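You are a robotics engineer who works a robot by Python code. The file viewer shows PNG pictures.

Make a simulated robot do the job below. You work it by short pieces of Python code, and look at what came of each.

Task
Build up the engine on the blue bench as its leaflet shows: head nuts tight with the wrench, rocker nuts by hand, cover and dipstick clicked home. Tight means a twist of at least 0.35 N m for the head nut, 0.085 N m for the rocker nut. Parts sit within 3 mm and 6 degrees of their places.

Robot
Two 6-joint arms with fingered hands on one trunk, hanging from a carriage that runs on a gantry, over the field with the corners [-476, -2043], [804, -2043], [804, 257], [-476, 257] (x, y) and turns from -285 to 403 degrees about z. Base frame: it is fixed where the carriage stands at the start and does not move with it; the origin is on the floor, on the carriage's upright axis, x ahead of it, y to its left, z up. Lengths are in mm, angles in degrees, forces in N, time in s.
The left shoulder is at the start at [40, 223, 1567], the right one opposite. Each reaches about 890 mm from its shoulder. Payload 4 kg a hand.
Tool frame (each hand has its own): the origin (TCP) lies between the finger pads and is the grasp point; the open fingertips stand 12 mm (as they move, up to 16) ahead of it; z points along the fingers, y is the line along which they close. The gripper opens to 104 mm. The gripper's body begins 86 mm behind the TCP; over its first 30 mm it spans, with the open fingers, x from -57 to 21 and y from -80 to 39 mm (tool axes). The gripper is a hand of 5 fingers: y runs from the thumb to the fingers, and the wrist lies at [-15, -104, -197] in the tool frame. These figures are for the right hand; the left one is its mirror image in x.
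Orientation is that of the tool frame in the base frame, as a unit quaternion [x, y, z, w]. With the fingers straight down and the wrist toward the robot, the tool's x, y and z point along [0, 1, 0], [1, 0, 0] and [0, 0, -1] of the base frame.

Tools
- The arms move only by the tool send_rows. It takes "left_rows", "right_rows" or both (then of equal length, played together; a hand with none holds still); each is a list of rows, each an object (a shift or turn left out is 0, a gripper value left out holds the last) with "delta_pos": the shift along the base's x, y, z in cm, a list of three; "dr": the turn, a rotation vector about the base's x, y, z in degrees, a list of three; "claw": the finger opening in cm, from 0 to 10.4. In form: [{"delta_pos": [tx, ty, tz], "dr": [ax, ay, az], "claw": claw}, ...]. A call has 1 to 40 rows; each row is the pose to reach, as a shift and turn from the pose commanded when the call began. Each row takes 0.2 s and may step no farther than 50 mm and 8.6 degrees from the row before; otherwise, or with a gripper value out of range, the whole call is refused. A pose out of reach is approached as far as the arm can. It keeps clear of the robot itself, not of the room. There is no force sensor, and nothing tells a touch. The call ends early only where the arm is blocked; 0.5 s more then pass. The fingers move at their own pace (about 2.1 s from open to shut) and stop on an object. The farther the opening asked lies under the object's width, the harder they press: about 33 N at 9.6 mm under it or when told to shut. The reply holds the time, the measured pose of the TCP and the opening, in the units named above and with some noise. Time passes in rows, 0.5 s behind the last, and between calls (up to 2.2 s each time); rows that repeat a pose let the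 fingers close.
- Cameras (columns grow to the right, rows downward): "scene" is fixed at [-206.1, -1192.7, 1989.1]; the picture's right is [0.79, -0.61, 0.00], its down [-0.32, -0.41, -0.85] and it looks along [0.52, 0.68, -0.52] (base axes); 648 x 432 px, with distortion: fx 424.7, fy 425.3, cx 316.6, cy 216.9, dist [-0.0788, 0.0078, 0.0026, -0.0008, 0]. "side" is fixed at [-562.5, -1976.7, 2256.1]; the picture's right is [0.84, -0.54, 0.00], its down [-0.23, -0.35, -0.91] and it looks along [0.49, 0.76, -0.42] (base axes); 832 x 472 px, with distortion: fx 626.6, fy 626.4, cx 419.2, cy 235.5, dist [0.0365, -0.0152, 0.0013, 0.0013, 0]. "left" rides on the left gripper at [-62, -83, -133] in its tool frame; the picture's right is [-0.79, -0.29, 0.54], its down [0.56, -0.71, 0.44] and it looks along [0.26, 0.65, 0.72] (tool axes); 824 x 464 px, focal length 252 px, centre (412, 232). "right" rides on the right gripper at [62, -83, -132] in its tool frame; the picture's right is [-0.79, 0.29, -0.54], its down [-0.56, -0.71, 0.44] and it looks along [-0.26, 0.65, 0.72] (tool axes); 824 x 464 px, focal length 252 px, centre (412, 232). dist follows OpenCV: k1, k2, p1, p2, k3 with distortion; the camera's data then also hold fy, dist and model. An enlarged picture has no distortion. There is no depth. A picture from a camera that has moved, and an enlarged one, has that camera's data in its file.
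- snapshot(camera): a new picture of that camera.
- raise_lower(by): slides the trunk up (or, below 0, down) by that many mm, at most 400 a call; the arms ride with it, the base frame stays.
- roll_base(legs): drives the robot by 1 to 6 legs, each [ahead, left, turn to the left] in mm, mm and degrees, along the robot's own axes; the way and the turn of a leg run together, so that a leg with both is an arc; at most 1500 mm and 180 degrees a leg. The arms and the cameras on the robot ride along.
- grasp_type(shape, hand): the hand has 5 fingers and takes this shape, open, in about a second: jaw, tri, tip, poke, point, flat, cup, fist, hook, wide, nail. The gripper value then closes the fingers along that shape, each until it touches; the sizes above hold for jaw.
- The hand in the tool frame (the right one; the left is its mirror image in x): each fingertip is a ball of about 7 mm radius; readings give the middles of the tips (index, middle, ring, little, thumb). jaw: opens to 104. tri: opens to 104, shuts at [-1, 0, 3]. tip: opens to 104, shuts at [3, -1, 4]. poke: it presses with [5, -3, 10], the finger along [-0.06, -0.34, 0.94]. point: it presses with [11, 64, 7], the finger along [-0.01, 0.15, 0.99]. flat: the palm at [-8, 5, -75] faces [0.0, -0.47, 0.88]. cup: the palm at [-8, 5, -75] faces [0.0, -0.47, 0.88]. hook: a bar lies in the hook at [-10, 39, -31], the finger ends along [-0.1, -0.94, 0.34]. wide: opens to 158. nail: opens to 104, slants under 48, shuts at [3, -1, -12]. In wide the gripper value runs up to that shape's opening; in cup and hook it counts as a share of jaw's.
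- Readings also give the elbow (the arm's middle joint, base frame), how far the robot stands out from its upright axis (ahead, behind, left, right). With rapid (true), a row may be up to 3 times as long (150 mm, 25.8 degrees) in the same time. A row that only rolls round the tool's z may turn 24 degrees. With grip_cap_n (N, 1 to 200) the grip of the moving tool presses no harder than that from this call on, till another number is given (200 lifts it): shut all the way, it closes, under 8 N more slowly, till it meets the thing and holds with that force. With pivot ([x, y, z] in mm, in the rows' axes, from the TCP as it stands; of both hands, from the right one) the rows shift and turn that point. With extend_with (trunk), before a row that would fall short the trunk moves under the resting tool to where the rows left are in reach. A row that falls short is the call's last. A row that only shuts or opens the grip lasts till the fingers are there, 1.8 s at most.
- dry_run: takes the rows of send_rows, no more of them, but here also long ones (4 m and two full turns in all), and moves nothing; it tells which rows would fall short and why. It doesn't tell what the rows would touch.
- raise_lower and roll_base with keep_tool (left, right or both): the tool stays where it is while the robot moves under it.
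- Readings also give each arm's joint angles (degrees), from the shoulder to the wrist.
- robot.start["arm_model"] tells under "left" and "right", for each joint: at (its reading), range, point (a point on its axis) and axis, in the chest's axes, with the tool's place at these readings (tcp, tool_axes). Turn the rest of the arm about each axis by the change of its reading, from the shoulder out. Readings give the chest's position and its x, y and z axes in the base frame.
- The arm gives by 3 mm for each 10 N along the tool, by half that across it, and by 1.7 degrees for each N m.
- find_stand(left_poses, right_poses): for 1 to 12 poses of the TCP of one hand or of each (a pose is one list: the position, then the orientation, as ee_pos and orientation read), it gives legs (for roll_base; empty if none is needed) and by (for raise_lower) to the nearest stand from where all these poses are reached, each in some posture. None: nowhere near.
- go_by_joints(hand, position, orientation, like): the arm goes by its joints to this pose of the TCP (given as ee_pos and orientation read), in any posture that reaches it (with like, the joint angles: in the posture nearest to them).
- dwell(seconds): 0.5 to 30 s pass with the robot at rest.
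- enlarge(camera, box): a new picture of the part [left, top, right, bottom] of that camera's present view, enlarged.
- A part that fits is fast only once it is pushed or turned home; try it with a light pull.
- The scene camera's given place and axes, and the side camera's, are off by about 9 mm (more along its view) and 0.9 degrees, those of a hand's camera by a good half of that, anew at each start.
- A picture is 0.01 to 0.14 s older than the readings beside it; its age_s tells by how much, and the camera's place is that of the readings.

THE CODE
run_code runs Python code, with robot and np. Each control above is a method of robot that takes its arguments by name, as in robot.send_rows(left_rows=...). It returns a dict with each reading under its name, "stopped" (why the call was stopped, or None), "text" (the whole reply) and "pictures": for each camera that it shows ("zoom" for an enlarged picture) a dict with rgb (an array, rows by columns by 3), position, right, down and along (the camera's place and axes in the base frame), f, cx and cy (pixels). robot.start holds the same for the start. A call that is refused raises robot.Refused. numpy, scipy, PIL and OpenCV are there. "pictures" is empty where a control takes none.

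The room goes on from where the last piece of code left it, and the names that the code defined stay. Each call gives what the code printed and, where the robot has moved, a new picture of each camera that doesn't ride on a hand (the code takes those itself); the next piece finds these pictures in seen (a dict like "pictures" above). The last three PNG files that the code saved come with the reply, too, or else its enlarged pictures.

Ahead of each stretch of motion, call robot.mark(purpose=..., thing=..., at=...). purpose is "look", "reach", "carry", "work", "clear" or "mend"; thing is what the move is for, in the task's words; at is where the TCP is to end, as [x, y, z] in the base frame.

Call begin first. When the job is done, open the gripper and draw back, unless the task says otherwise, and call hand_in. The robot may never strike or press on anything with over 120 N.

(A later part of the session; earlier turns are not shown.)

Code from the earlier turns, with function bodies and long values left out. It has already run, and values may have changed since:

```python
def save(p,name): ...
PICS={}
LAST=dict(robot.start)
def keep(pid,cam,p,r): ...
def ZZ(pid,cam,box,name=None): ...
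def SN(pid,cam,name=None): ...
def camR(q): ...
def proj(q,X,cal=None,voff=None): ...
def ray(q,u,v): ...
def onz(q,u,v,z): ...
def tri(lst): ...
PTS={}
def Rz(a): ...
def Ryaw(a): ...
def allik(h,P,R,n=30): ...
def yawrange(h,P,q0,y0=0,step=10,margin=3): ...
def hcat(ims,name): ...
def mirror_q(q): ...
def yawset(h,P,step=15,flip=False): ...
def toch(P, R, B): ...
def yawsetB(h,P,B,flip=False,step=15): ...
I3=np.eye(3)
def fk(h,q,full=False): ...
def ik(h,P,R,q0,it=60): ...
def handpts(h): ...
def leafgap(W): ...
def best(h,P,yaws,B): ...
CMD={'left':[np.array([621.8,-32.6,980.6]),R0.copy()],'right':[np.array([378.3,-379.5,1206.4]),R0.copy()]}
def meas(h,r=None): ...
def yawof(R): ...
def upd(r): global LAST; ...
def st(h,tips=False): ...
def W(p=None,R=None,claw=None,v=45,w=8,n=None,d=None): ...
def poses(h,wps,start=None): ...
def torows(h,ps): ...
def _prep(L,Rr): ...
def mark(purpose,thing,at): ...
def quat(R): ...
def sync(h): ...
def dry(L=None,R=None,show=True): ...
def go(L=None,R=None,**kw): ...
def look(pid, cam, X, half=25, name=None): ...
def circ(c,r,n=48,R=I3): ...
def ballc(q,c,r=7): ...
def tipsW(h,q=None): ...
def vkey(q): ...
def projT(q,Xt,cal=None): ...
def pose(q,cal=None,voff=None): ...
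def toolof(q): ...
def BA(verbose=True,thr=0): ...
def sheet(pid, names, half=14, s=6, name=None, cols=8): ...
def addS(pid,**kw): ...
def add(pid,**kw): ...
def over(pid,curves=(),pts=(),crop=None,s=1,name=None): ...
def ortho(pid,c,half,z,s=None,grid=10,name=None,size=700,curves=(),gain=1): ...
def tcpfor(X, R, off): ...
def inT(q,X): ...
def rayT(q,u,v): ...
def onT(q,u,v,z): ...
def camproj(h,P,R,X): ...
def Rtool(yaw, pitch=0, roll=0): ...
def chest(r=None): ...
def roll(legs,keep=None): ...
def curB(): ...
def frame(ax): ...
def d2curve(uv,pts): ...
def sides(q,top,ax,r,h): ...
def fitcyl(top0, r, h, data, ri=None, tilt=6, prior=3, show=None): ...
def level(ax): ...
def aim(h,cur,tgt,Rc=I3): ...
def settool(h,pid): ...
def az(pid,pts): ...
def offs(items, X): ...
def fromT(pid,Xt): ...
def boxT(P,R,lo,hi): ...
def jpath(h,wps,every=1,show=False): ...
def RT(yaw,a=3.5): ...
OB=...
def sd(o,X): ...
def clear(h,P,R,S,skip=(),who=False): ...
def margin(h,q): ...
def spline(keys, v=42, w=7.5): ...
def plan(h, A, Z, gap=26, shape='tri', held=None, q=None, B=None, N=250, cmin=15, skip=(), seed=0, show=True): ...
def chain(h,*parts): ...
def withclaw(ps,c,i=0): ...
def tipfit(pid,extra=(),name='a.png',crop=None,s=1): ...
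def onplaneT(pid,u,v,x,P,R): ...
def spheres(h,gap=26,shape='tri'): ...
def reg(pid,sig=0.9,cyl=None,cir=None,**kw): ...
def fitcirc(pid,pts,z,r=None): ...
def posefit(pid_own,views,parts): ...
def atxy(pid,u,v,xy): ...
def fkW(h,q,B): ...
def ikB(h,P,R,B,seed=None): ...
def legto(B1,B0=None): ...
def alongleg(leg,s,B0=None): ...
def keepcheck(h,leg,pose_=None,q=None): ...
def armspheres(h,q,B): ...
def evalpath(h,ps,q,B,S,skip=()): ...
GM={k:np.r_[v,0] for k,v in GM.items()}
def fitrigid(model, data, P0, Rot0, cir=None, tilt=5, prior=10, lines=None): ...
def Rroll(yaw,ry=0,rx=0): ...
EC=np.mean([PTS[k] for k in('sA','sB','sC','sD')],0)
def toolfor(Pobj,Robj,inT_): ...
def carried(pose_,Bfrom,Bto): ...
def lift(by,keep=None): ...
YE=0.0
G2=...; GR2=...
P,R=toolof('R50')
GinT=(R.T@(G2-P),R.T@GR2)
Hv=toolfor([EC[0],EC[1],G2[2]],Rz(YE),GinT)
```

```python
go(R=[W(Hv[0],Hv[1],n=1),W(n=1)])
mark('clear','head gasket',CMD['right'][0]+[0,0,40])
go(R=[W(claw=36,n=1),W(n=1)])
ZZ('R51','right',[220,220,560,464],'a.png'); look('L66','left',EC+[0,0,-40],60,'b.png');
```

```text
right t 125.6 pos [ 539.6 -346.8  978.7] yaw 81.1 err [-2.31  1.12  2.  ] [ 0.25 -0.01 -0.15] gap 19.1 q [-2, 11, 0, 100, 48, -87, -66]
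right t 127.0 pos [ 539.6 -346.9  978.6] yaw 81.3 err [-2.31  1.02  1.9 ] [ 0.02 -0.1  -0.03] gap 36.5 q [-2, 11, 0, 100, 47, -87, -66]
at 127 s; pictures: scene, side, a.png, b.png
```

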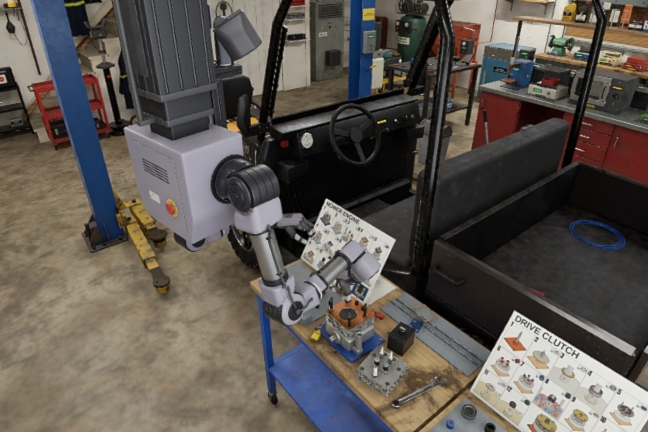

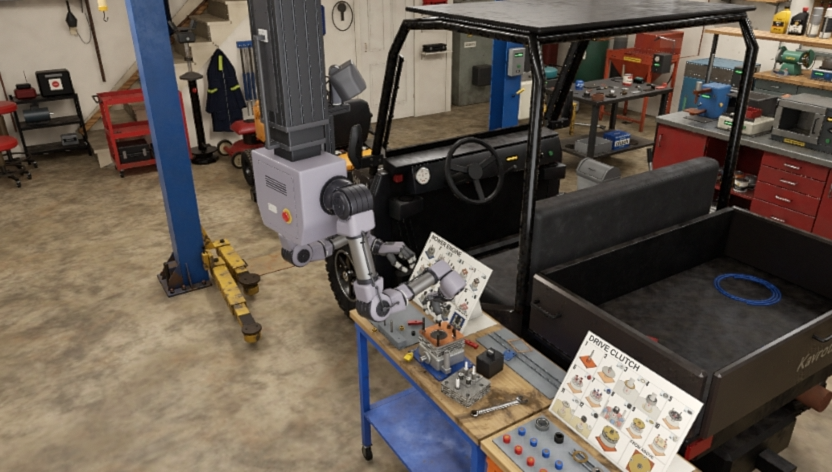

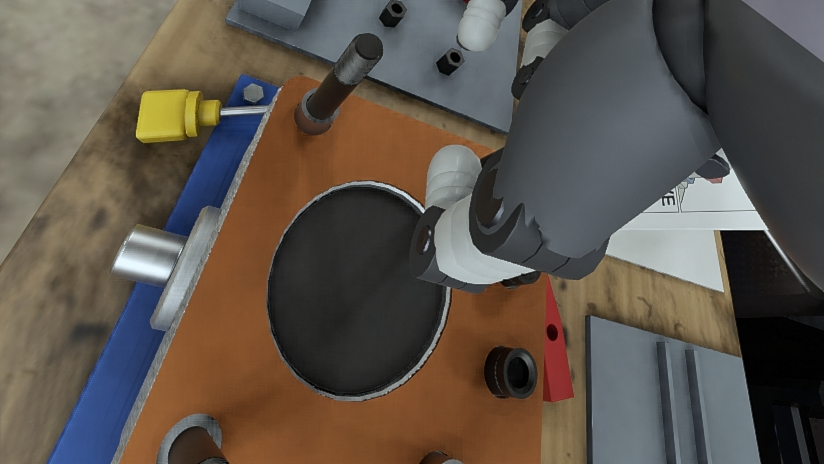

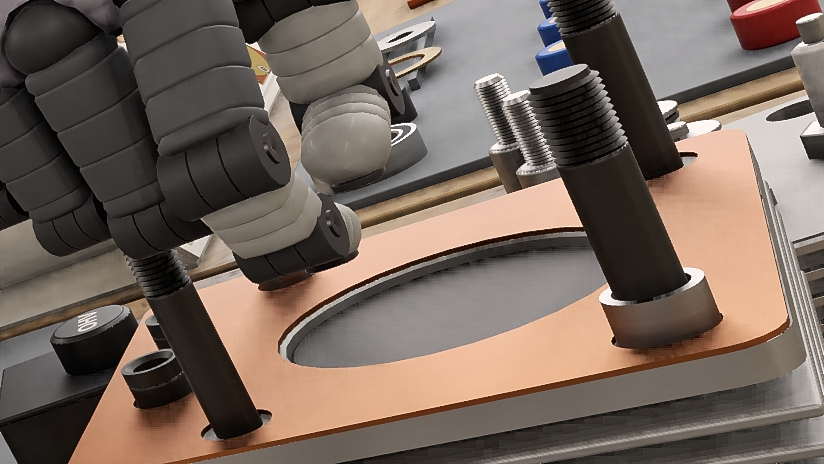

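```python
import inspect
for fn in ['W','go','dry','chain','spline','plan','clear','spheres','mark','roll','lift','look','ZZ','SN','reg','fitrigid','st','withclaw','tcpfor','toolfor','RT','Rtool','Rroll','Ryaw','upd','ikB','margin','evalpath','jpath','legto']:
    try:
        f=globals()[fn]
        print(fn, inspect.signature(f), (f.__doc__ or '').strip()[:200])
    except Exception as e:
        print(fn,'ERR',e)
print(OB)
st('right'); st('left')
```

```text
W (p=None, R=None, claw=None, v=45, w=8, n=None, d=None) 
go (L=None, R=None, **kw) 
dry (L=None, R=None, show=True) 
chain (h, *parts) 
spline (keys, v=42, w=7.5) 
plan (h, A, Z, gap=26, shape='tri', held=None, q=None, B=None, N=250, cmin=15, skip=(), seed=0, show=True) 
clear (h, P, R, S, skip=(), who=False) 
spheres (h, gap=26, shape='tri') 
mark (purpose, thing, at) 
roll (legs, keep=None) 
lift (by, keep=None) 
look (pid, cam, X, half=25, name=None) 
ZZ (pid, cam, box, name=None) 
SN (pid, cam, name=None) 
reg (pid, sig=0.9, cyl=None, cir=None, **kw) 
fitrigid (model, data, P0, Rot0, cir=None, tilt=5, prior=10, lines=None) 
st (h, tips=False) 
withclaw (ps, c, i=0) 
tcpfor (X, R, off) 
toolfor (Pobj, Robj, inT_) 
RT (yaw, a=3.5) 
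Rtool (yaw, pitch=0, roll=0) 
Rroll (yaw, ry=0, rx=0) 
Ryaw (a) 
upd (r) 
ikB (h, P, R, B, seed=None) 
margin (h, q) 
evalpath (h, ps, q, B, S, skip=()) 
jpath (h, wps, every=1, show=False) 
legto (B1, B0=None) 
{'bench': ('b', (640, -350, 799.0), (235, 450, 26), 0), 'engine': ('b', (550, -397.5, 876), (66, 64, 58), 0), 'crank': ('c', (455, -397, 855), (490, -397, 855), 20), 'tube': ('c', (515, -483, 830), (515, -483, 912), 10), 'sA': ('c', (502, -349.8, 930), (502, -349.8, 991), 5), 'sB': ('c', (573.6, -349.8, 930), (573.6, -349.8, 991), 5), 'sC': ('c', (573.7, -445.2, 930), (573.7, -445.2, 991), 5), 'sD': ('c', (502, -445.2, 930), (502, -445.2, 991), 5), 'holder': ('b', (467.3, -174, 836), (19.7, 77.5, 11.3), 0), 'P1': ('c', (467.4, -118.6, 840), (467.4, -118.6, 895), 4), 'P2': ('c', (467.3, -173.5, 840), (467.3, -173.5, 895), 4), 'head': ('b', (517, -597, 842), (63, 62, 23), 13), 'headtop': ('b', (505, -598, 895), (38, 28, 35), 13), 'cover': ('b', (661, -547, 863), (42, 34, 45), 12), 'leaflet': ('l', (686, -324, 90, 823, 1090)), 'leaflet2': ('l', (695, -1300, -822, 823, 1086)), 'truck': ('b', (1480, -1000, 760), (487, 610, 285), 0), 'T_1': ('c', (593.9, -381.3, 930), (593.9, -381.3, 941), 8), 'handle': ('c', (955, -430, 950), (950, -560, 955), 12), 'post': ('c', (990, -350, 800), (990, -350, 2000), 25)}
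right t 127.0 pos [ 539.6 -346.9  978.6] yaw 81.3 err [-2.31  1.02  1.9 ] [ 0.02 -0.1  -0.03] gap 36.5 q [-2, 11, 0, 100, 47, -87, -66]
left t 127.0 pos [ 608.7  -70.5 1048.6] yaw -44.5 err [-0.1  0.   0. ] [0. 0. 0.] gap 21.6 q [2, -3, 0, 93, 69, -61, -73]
at 127 s; pictures: none, as the robot has not moved
```

```python
SN('S200','scene','a.png'); SN('L200','left','b.png'); SN('R200','right','c.png')
```

```text
at 127 s; pictures: a.png, b.png, c.png
```

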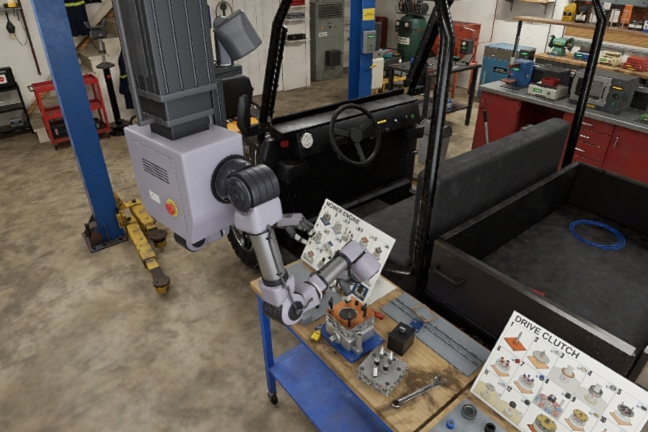

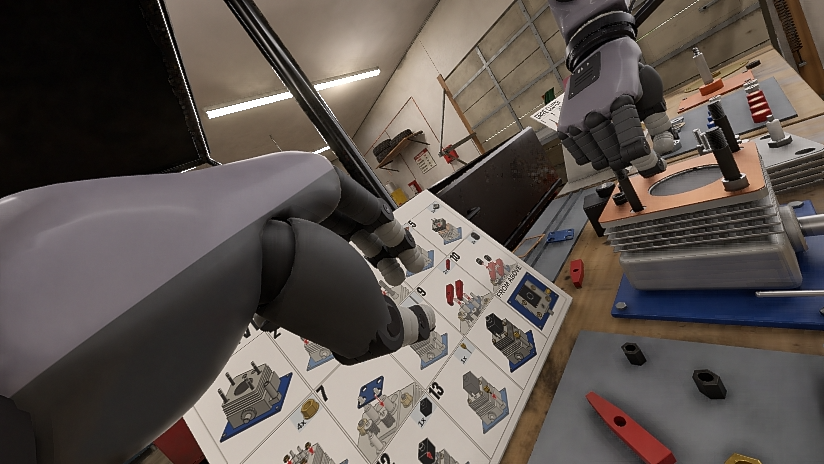

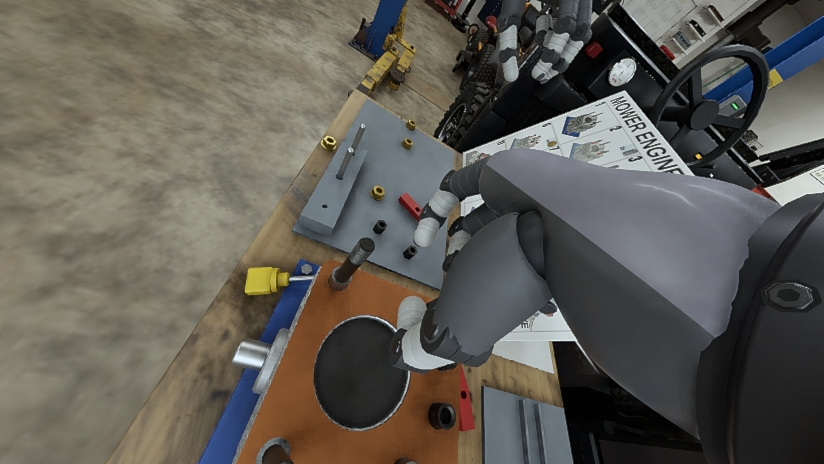

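```python
look('S201','scene',(517,-597,870),90,'a.png')
look('D201','side',(517,-597,870),120,'b.png')
print([k for k in PICS.keys()][:400])
```

```text
['S1', 'S2', 'S3', 'C1', 'C2', 'C3', 'C4', 'R1', 'R2', 'L0', 'S4', 'L1', 'L2', 'S5', 'C5', 'R0', 'R3', 'R4', 'L3', 'L4', 'L5', 'R5', 'L10', 'L11', 'L12', 'L13', '_t', 'L14', 'L15', 'L16', 'L17', 'L18', 'R6', 'L19', 'L20', 'R7', 'L21', 'S6', 'R8', 'L22', 'C7', 'R9', 'L23', 'R10', 'L24', 'R11', 'C8', 'S7', 'R12', 'L25', 'C9', 'R13', 'L26', 'L27', 'L28', 'L29', 'R14', 'L30', 'C10', 'R15', 'L31', 'R16', 'L32', 'R17', 'R18', 'L33', 'R19', 'C11', 'S8', 'L34', 'L35', 'L36', 'R20', 'L37', 'C12', 'R21', 'L38', 'R22', 'L39', 'R23', 'L40', 'L41', 'L42', 'L43N1', 'L43N2', 'L43N3', 'L43N4', 'L43K1', 'L43B1', 'L43B2', 'L44', 'R24', 'L45', 'C13', 'R25', 'L46', 'R26', 'L47', 'R27', 'R28', 'L48', 'R29', 'L49', 'L50', 'R30', 'R31', 'R32', 'R33', 'C14', 'S9', 'L51', 'R34', 'R35', 'R36', 'L52', 'L53', 'L54', 'R37', 'L55', 'R38', 'L56', 'R39', 'R40', 'L57', 'R41', 'L58', 'R42', 'L59', 'R43', 'L60', 'L61', 'R44', 'L62', 'R45', 'R46', 'R47', 'L63', 'R48', 'L64', 'R49', 'R50', 'L65', 'R51', 'L66', 'S200', 'L200', 'R200', 'S201', 'D201']
at 127 s; pictures: a.png, b.png
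```

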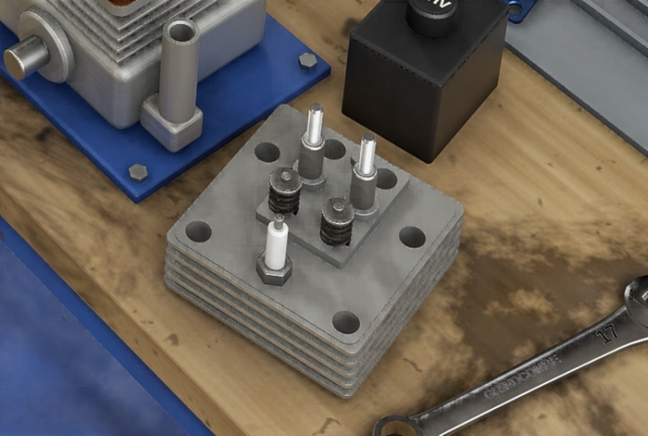

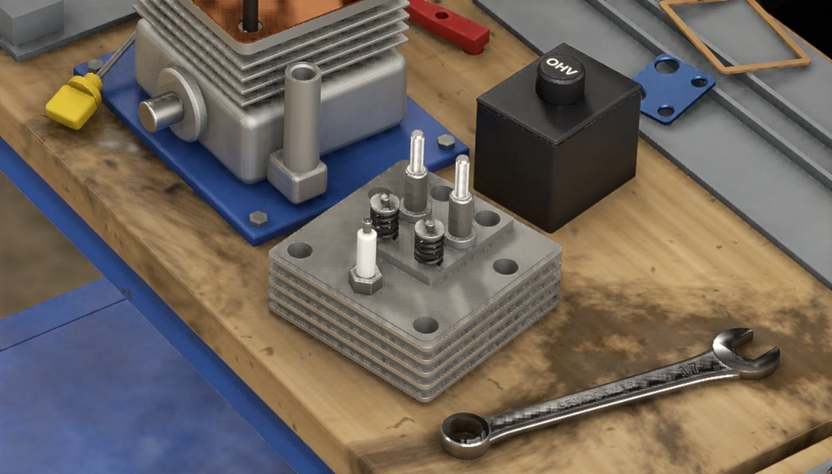

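```python
print(CMD['right'])
P0=CMD['right'][0].copy(); R0r=CMD['right'][1].copy()
hc=(PTS['vs1']+PTS['vs2']+PTS['rs1']+PTS['rs2'])/4; print(hc)
Ph=np.array([hc[0],hc[1],955.]); Rh=RT(103.4,0)
keys=[(P0,R0r),(P0+[0,0,45],R0r),(np.array([535,-440,1045.]),Ryaw(90)),(np.array([524,-560,1015.]),Ryaw(101)),(Ph,Rh)]
ps=spline(keys)
S=spheres('right',36,'tip')
for p,R,_ in ps: print(p.round(0),round(yawof(R)),clear('right',p,R,S,who=True))
dry(None,ps)
```

```text
[array([ 541.91, -347.92,  976.7 ]), array([[-0.99,  0.15, -0.08],
       [ 0.15,  0.99,  0.02],
       [ 0.08,  0.  , -1.  ]])]
[ 520.53 -597.51  912.94]
[ 542. -348. 1015.] 81 (np.float64(34.0), 'sB')
[ 540. -373. 1036.] 85 (np.float64(41.4), 'sA')
[ 537. -410. 1043.] 88 (np.float64(47.1), 'sD')
[ 534. -447. 1045.] 91 (np.float64(48.3), 'sD')
[ 531. -485. 1040.] 94 (np.float64(39.7), 'sD')
[ 528. -522. 1031.] 97 (np.float64(52.6), 'sD')
[ 524. -557. 1017.] 101 (np.float64(73.1), 'sD')
[ 522. -582.  990.] 102 (np.float64(48.1), 'headtop')
[ 521. -598.  955.] 103 (np.float64(13.0), 'headtop')
dry(9): every row is in reach
at 127 s; pictures: scene, side
```

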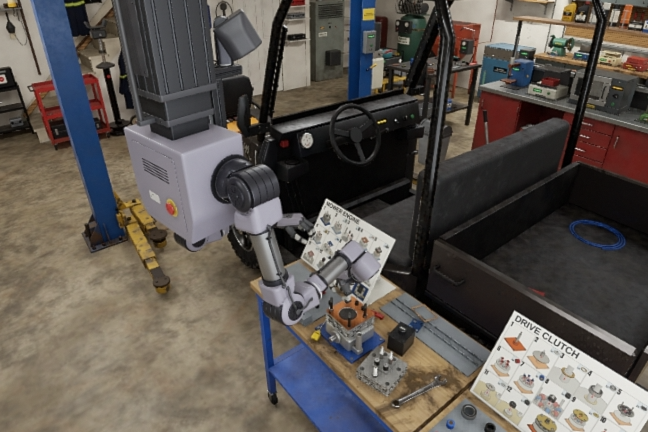

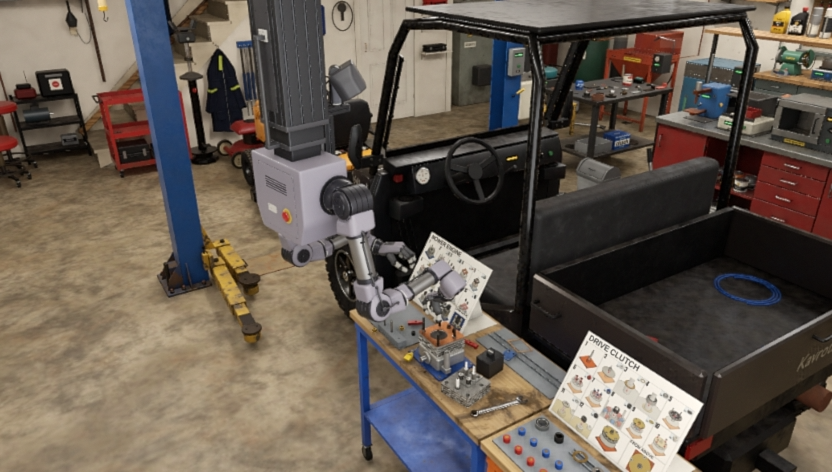

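```python
Ph=np.array([hc[0],hc[1],960.]); keys[-1]=(Ph,Rh); ps=spline(keys)
mark('reach','head',[hc[0],hc[1],894])
go(None,ps)
upd(robot.grasp_type(shape='jaw',hand='right'))
st('right',True)
SN('R201','right','a.png'); ZZ('R202','right',[220,220,560,464],'b.png')
```

```text
right t 129.3 pos [ 522.9 -594.3  957.7] yaw 103.1 err [ 2.37  3.21 -2.3 ] [ 0.24 -0.09 -0.3 ] gap 36.6 q [-2, 41, 0, 76, 79, -88, -108]
right t 130.2 pos [ 523.3 -594.   958.6] yaw 103.1 err [ 2.77  3.51 -1.4 ] [ 0.03 -0.23 -0.3 ] gap 96.5 q [-2, 41, 0, 76, 78, -88, -107]
   tips [[11.1, 58.2, 3.4], [-10.2, 53.4, 4.7], [-30.1, 51.4, 2.1], [-53.9, 45.0, -13.4], [0.1, -58.2, 1.9]]
at 130 s; pictures: scene, side, a.png, b.png
```

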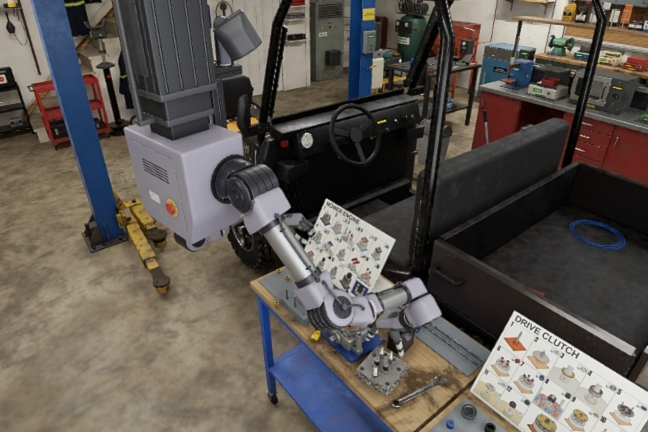

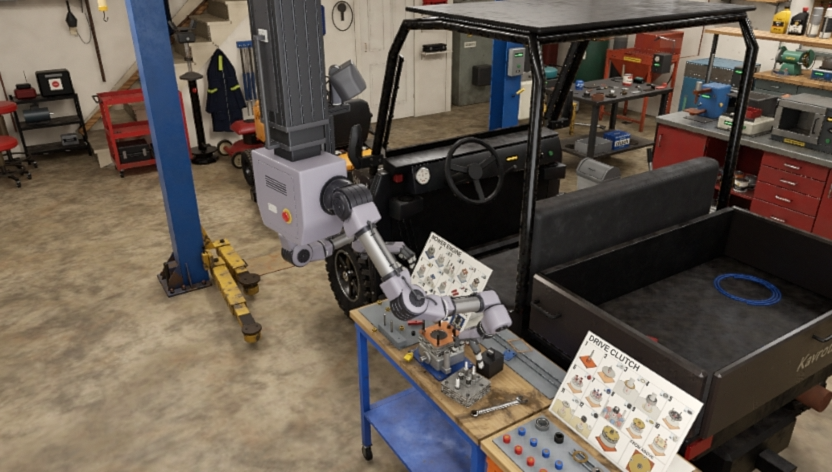

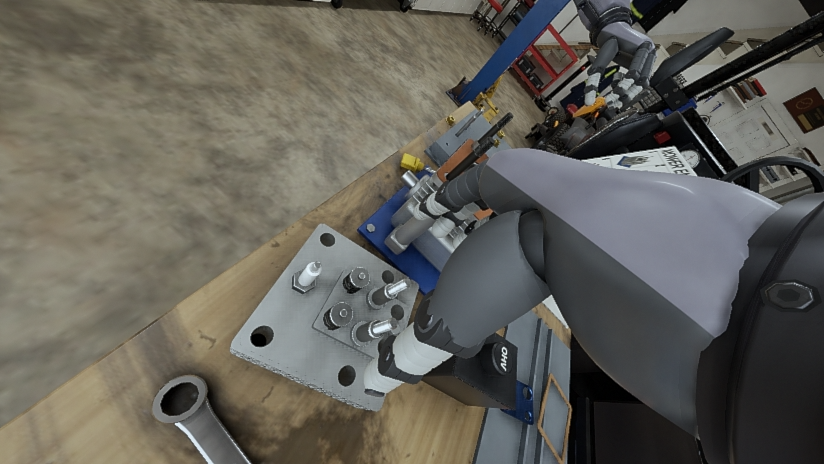

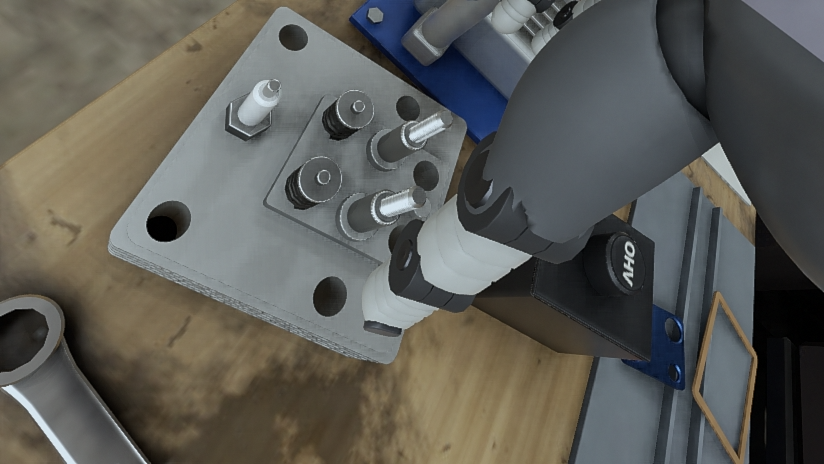

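```python
ZZ('R203','right',[215,215,445,345]);ZZ('R204','right',[215,290,445,420])
N=['hdFL','hdFR','hdBL','hdBR']
for pid,nm in(('R203','a.png'),('R204','b.png')):
    over(pid,[circ(PTS[n],7.4,60) for n in N]+[circ(PTS[n],7,60) for n in('prh1','prh2')],[PTS[n] for n in ['vs1','vs2','rs1','rs2']],name=nm)
ZZ('R205','right',[120,355,300,464],'c.png')
print({n:PTS[n] for n in N})
```

```text
{'hdFL': array([ 458.02, -563.41,  864.14]), 'hdFR': array([ 480.19, -656.51,  864.16]), 'hdBL': array([ 528.2 , -546.78,  864.6 ]), 'hdBR': array([ 550.46, -639.54,  864.11])}
at 130 s; pictures: a.png, b.png, c.png
```

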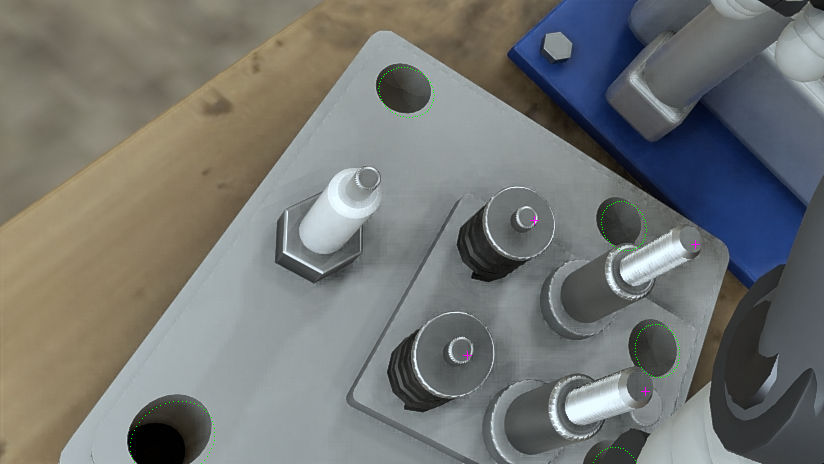

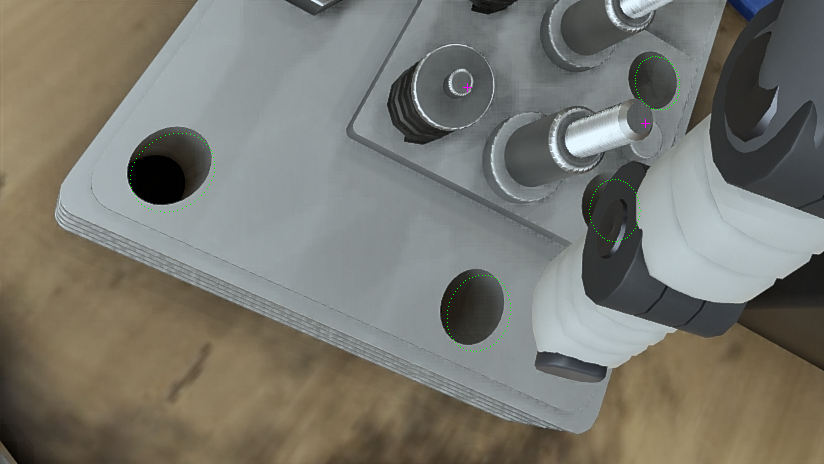

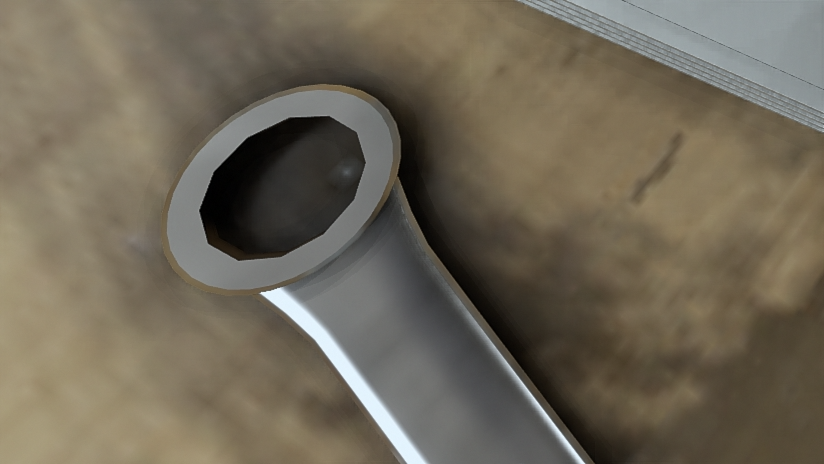

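```python
add('R203',hdFL=(404,88),hdBL=(620.5,221),prh1=(653,347),vs1=(525,217),vs2=(460,350),rs1=(687,241),rs2=(636,387),bFR=(557,46))
reg('R204',hdFR=(170,165),hdBR=(472.5,306.5),prh1=(653,79),vs2=(460,81),rs2=(636,118))
reg('R203')
print(PICS['R203']['vk'],PICS['R204']['vk'])
print(toolof('R203'), meas('right'))
```

```text
R204 off [ 1.49 -0.35  1.4 ] [-0.02 -0.01  0.03] res [-1.2  0.4  0.4 -0.3 -1.1 -0.3  0.7  0.8  1.  -0.4]
R203 off [1.56 0.25 0.76] [-0.05 -0.02  0.02] res [-2.3  0.6 -1.5  1.3 -1.1  0.   1.8 -0.7  0.   0.6  0.7 -0.7  1.  -0.4  0.1 -0.1]
('right', np.float64(481.0), np.float64(-687.7), np.float64(1089.6)) ('right', np.float64(481.0), np.float64(-687.7), np.float64(1089.6))
(array([ 524.05, -592.63,  958.28]), array([[-0.97, -0.23,  0.  ],
       [-0.23,  0.97, -0.  ],
       [-0.  , -0.  , -1.  ]])) (array([ 523.3, -594. ,  958.6]), array([[-0.97, -0.23,  0.  ],
       [-0.23,  0.97,  0.  ],
       [-0.  , -0.  , -1.  ]]))
at 130 s; pictures: none, as the robot has not moved
```

```python
BA(['hdFL','hdFR','hdBL','hdBR','vs1','vs2','rs1','rs2','prh1','prh2'],thr=2)
HO=np.mean([PTS[n] for n in N],0); ex=(PTS['hdBL']+PTS['hdBR']-PTS['hdFL']-PTS['hdFR']); ey=(PTS['hdFL']+PTS['hdBL']-PTS['hdFR']-PTS['hdBR'])
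hy=(np.degrees(np.arctan2(ex[1],ex[0]))+np.degrees(np.arctan2(-ey[0],ey[1])))/2; print(HO,hy)
HM={n:Rz(-hy)@(PTS[n]-HO) for n in N+['vs1','vs2','rs1','rs2','prh1','prh2']}
for n in HM: print(n,HM[n].round(1))
Pg=HO+Rz(hy)@np.array([15,4,29.2]); print(Pg)
settool('right','R203'); print(CMD['right'][0])
```

```text
scene [ -0.45   3.97 -21.44] [ 0.27 -0.05  0.38]
side [ 0.14  6.27 -9.21] [-0.5  -0.01 -0.08]
left [1.34 0.33 9.19] [ 0.58 -0.21 -0.05]
right [-1.07  2.2   0.12] [-0.45  0.12  0.1 ]
hdBL [ 527.67 -546.69  864.68] []
hdBR [ 549.8  -639.91  864.02] []
hdFL [ 457.47 -563.24  864.25] []
hdFR [ 479.58 -656.55  863.93] []
prh1 [ 554.92 -571.65  870.03] []
prh2 [ 562.9  -604.9   870.03] []
rs1 [ 529.53 -578.37  927.78] []
rs2 [ 537.28 -611.27  927.97] [('C2', 2.2)]
vs1 [ 502.53 -584.31  897.56] [('C4', 4.4)]
vs2 [ 510.36 -617.33  897.4 ] [('C4', 3.7)]
[ 503.63 -601.6   864.22] 13.32199256245497
hdFL [-36.1  48.    0. ]
hdFR [-36.1 -47.9  -0.3]
hdBL [36.  47.9  0.5]
hdBR [ 36.1 -47.9  -0.2]
vs1 [ 2.9 17.1 33.3]
vs2 [  2.9 -16.9  33.2]
rs1 [30.6 16.6 63.6]
rs2 [ 30.5 -17.2  63.7]
prh1 [56.8 17.3  5.8]
prh2 [ 56.9 -16.9   5.8]
[ 517.31 -594.25  893.42]
[ 523.06 -592.69  958.27]
at 130 s; pictures: none, as the robot has not moved
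```

```python
Pg=HO+Rz(hy)@np.array([18,3.5,29.2]); print(Pg)
Rg=Ryaw(90+hy)
go(None,[W(Pg+[0,0,28],Rg,claw=7.8),W(Pg,Rg,claw=7.6,n=2)],cap=200)
st('right',True)
ZZ('R206','right',[220,180,560,424],'a.png'); look('S206','scene',Pg-[0,0,10],70,'b.png'); look('D206','side',Pg,100,'c.png')
```

```text
[ 520.34 -594.05  893.42]
right t 131.4 pos [ 519.3 -597.   894.1] yaw 103.1 err [-1.04 -2.95  0.68] [ 0.24 -0.09 -0.22] gap 55.4 q [7, 34, 0, 56, 70, -86, -120]
right t 131.4 pos [ 519.3 -597.   894.1] yaw 103.1 err [-1.04 -2.95  0.68] [ 0.24 -0.09 -0.22] gap 55.4 q [7, 34, 0, 56, 70, -86, -120]
   tips [[8.0, 31.3, 4.1], [-10.4, 29.6, 3.9], [-28.0, 30.7, 0.3], [-50.2, 31.6, -11.0], [0.8, -40.0, 2.8]]
at 132 s; pictures: scene, side, a.png, b.png, c.png
```

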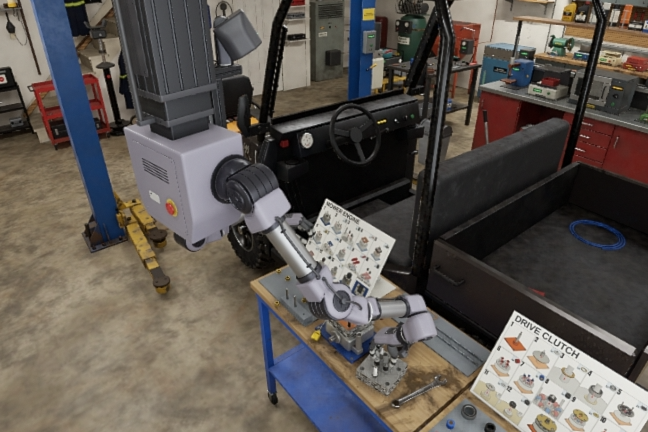

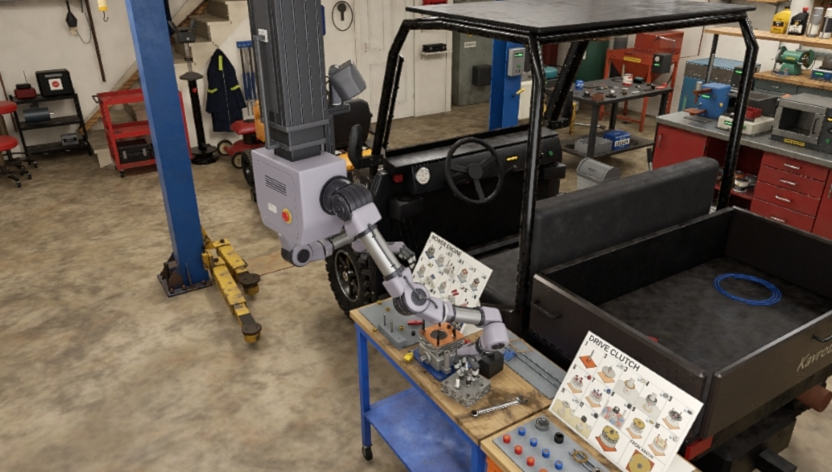

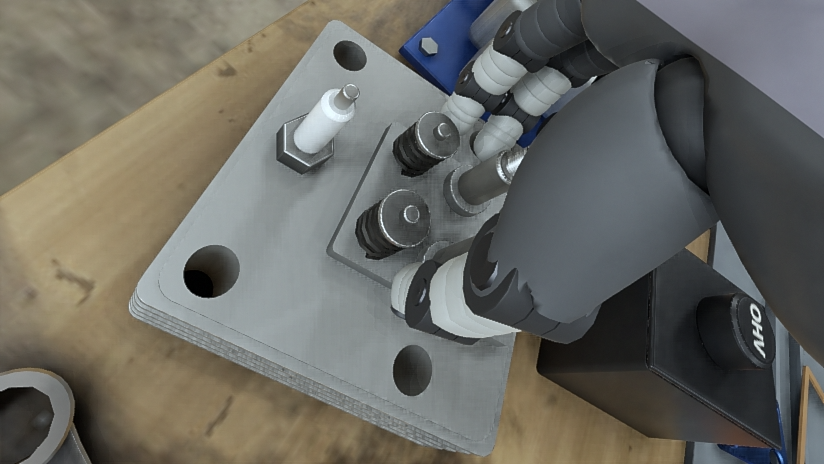

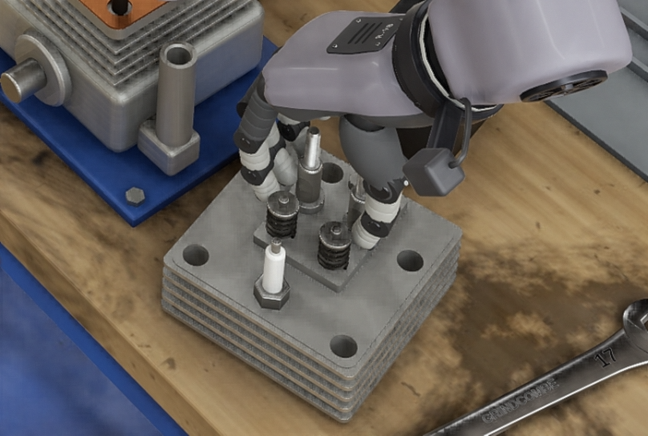

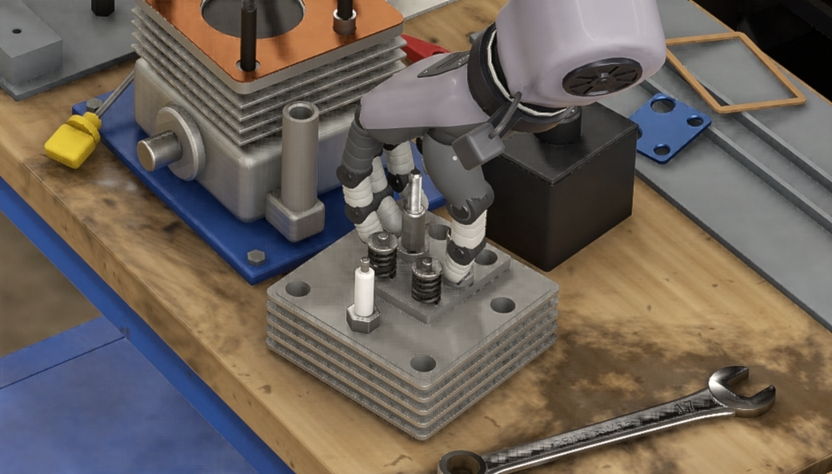

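```python
r=robot.snapshot(camera='right'); print(r['text'])
ZZ('R207','right',[220,180,560,424])
over('R207',[circ(PTS[n],7.4,60) for n in N],[PTS[n] for n in ['vs1','vs2','rs1','rs2']],name='a.png')
look('S207','scene',Pg-[0,0,10],70); over('S207',[circ(PTS[n],7.4,60) for n in N],[PTS[n] for n in ['vs1','vs2','rs1','rs2']],name='b.png')
```

```text
taken
at 132 s; pictures: a.png, b.png
```

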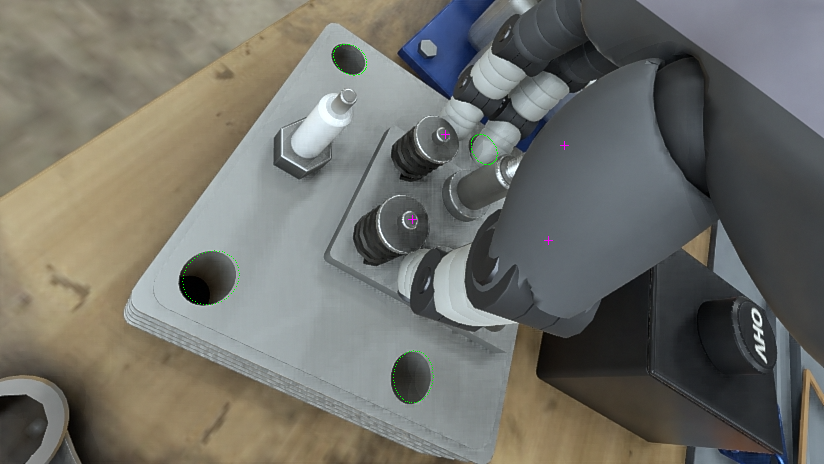

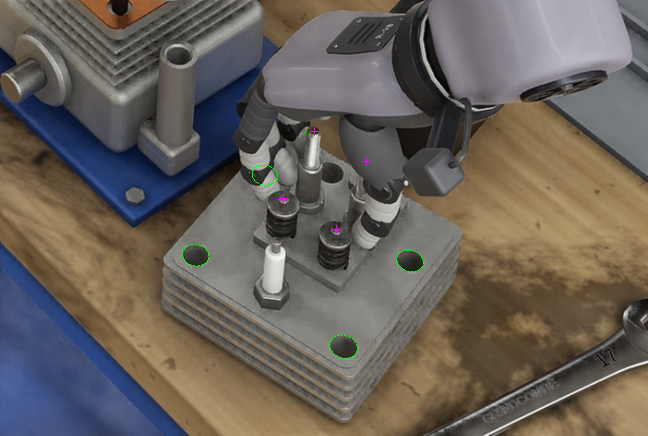

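```python
go(None,[W(claw=0,n=1)],cap=200)
st('right',True)
p,R=meas('right')
for t in LAST['right_fingertips']: print((Rz(-hy)@(p+R@np.array(t)-HO)).round(1))
ZZ('R208','right',[300,200,500,380],'a.png'); look('S208','scene',Pg+[0,0,10],40,'b.png'); look('D208','side',Pg+[0,0,10],60,'c.png')
```

```text
right t 132.3 pos [ 518.7 -595.8  894.1] yaw 103.1 err [-1.64 -1.75  0.68] [ 0.35 -0.07 -0.22] gap 21.8 q [7, 34, 0, 56, 70, -86, -120]
right t 132.3 pos [ 518.7 -595.8  894.1] yaw 103.1 err [-1.64 -1.75  0.68] [ 0.35 -0.07 -0.22] gap 21.8 q [7, 34, 0, 56, 70, -86, -120]
   tips [[5.7, 9.8, 0.4], [-9.9, 13.0, 1.3], [-27.0, 17.7, 1.9], [-47.5, 17.7, -11.1], [1.6, 3.2, -6.3]]
[10.3 12.  29.5]
[26.  15.1 28.7]
[43.1 19.8 28.2]
[63.5 19.6 41.2]
[14.4  5.3 36.2]
at 132 s; pictures: scene, side, a.png, b.png, c.png
```

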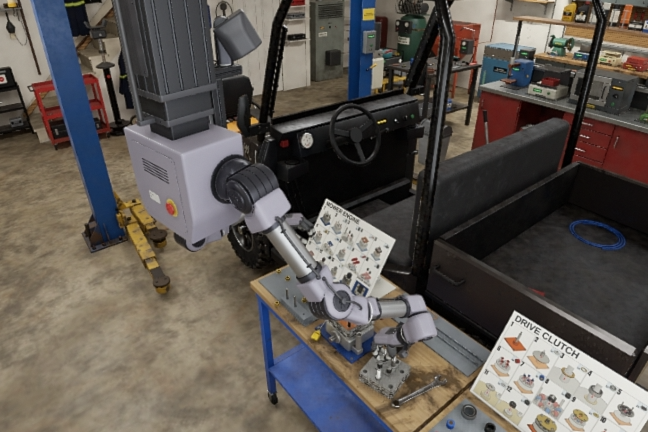

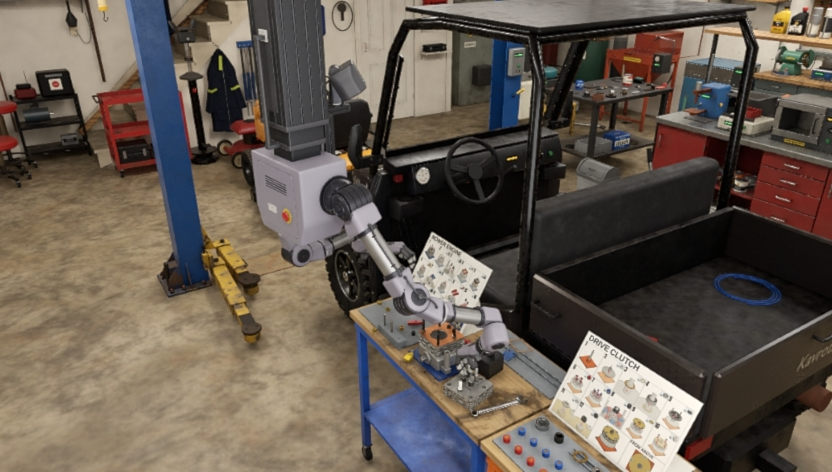

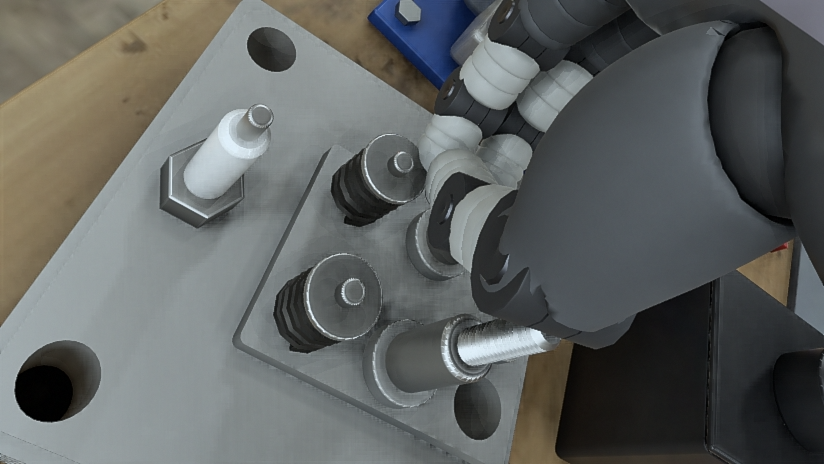

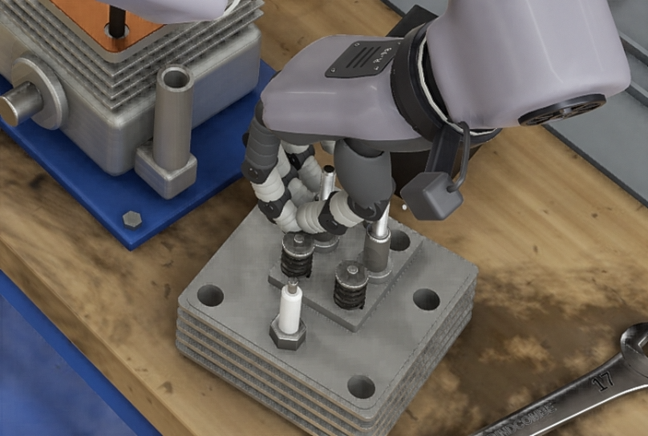

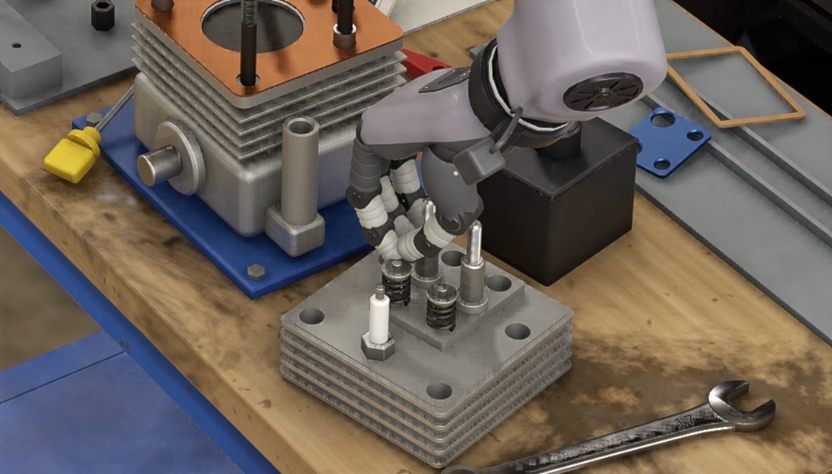

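```python
ZZ('R209','right',[180,200,500,440],'a.png'); look('S209','scene',(500,-630,860),90,'b.png'); SN('R210','right','c.png')
```

```text
at 132 s; pictures: a.png, b.png, c.png
```

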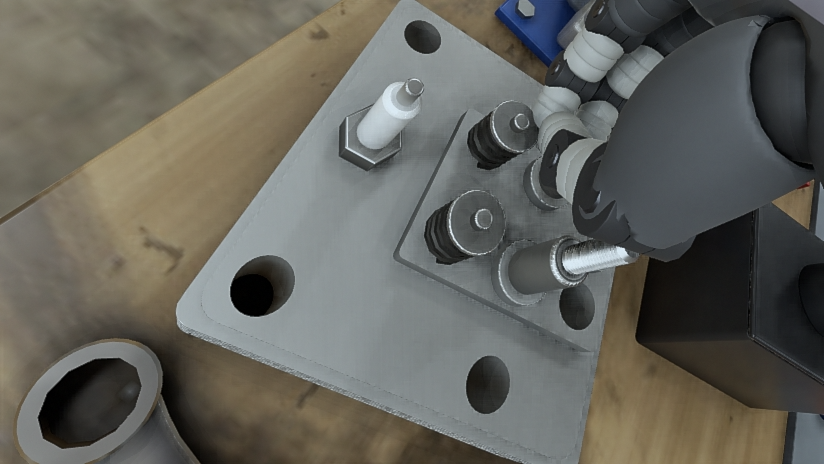

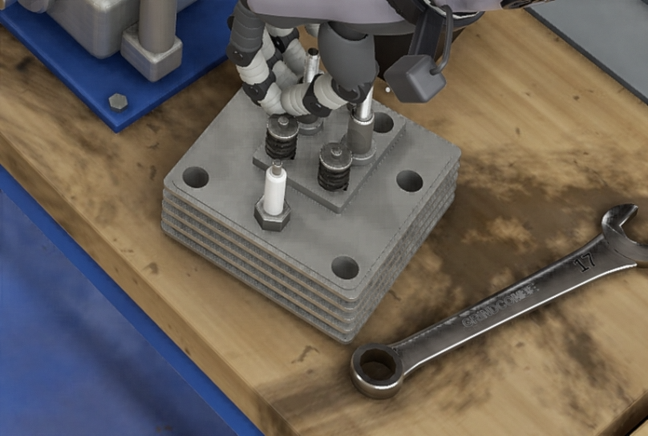

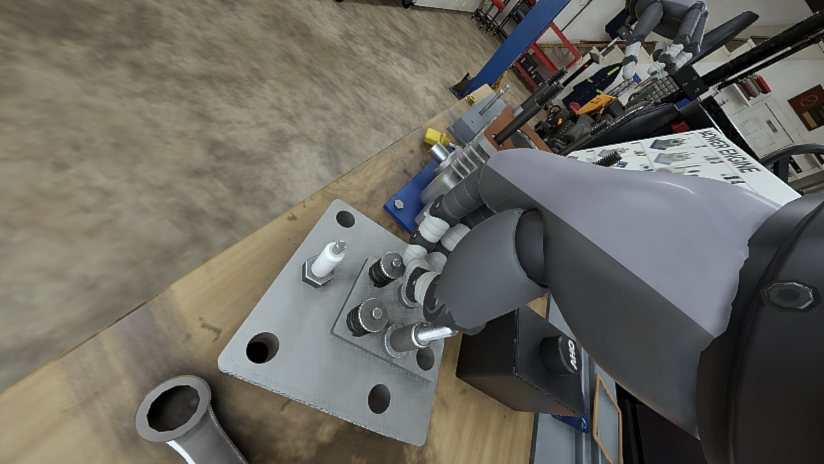

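```python
HM.update(hdFL=np.array([-36,48,0.]),hdFR=np.array([-36,-48,0.]),hdBL=np.array([36,48,0.]),hdBR=np.array([36,-48,0.]),vs1=np.array([2.9,17,33.3]),vs2=np.array([2.9,-17,33.3]),rs1=np.array([30.6,17,63.7]),rs2=np.array([30.6,-17,63.7]),prh1=np.array([56.9,17,5.8]),prh2=np.array([56.9,-17,5.8]))
HP,HR=fitrigid(HM,{'R209':dict(hdFL=(422,36.5),hdFR=(262.5,285),hdBR=(488,384),vs1=(521,121),vs2=(483,217),prh2=(577,304)),'S209':dict(hdFL=(195,177),hdFR=(345,267),hdBR=(409,181),prh2=(381,122))},HO,Rz(hy),prior=30)
p,R=meas('right')
for t in LAST['right_fingertips']: print((HR.T@(p+R@np.array(t)-HP)).round(1))
print('tcp',HR.T@(p-HP))
look('S210','scene',Pg+[0,-10,10],35,'b.png'); look('D210','side',Pg+[0,-10,10],50,'c.png'); look('L210','left',Pg,60,'a.png')
```

```text
origin [ 503.66 -615.87  864.78] yaw 13.91 up [-0.1   0.23] res [ 0.   0.1 -0.1 -0.1  0.2 -0.1 -0.1 -0.4  0.1  0.4 -0.2  0.6  0.  -0.1 -0.2  0.2  0.3 -0.5 -1.1  0.1]
[13.9 25.6 29.1]
[29.5 28.6 28.2]
[46.7 33.1 27.7]
[67.2 32.7 40.7]
[17.9 18.9 35.7]
tcp [19.44 15.74 29.37]
at 132 s; pictures: b.png, c.png, a.png
```

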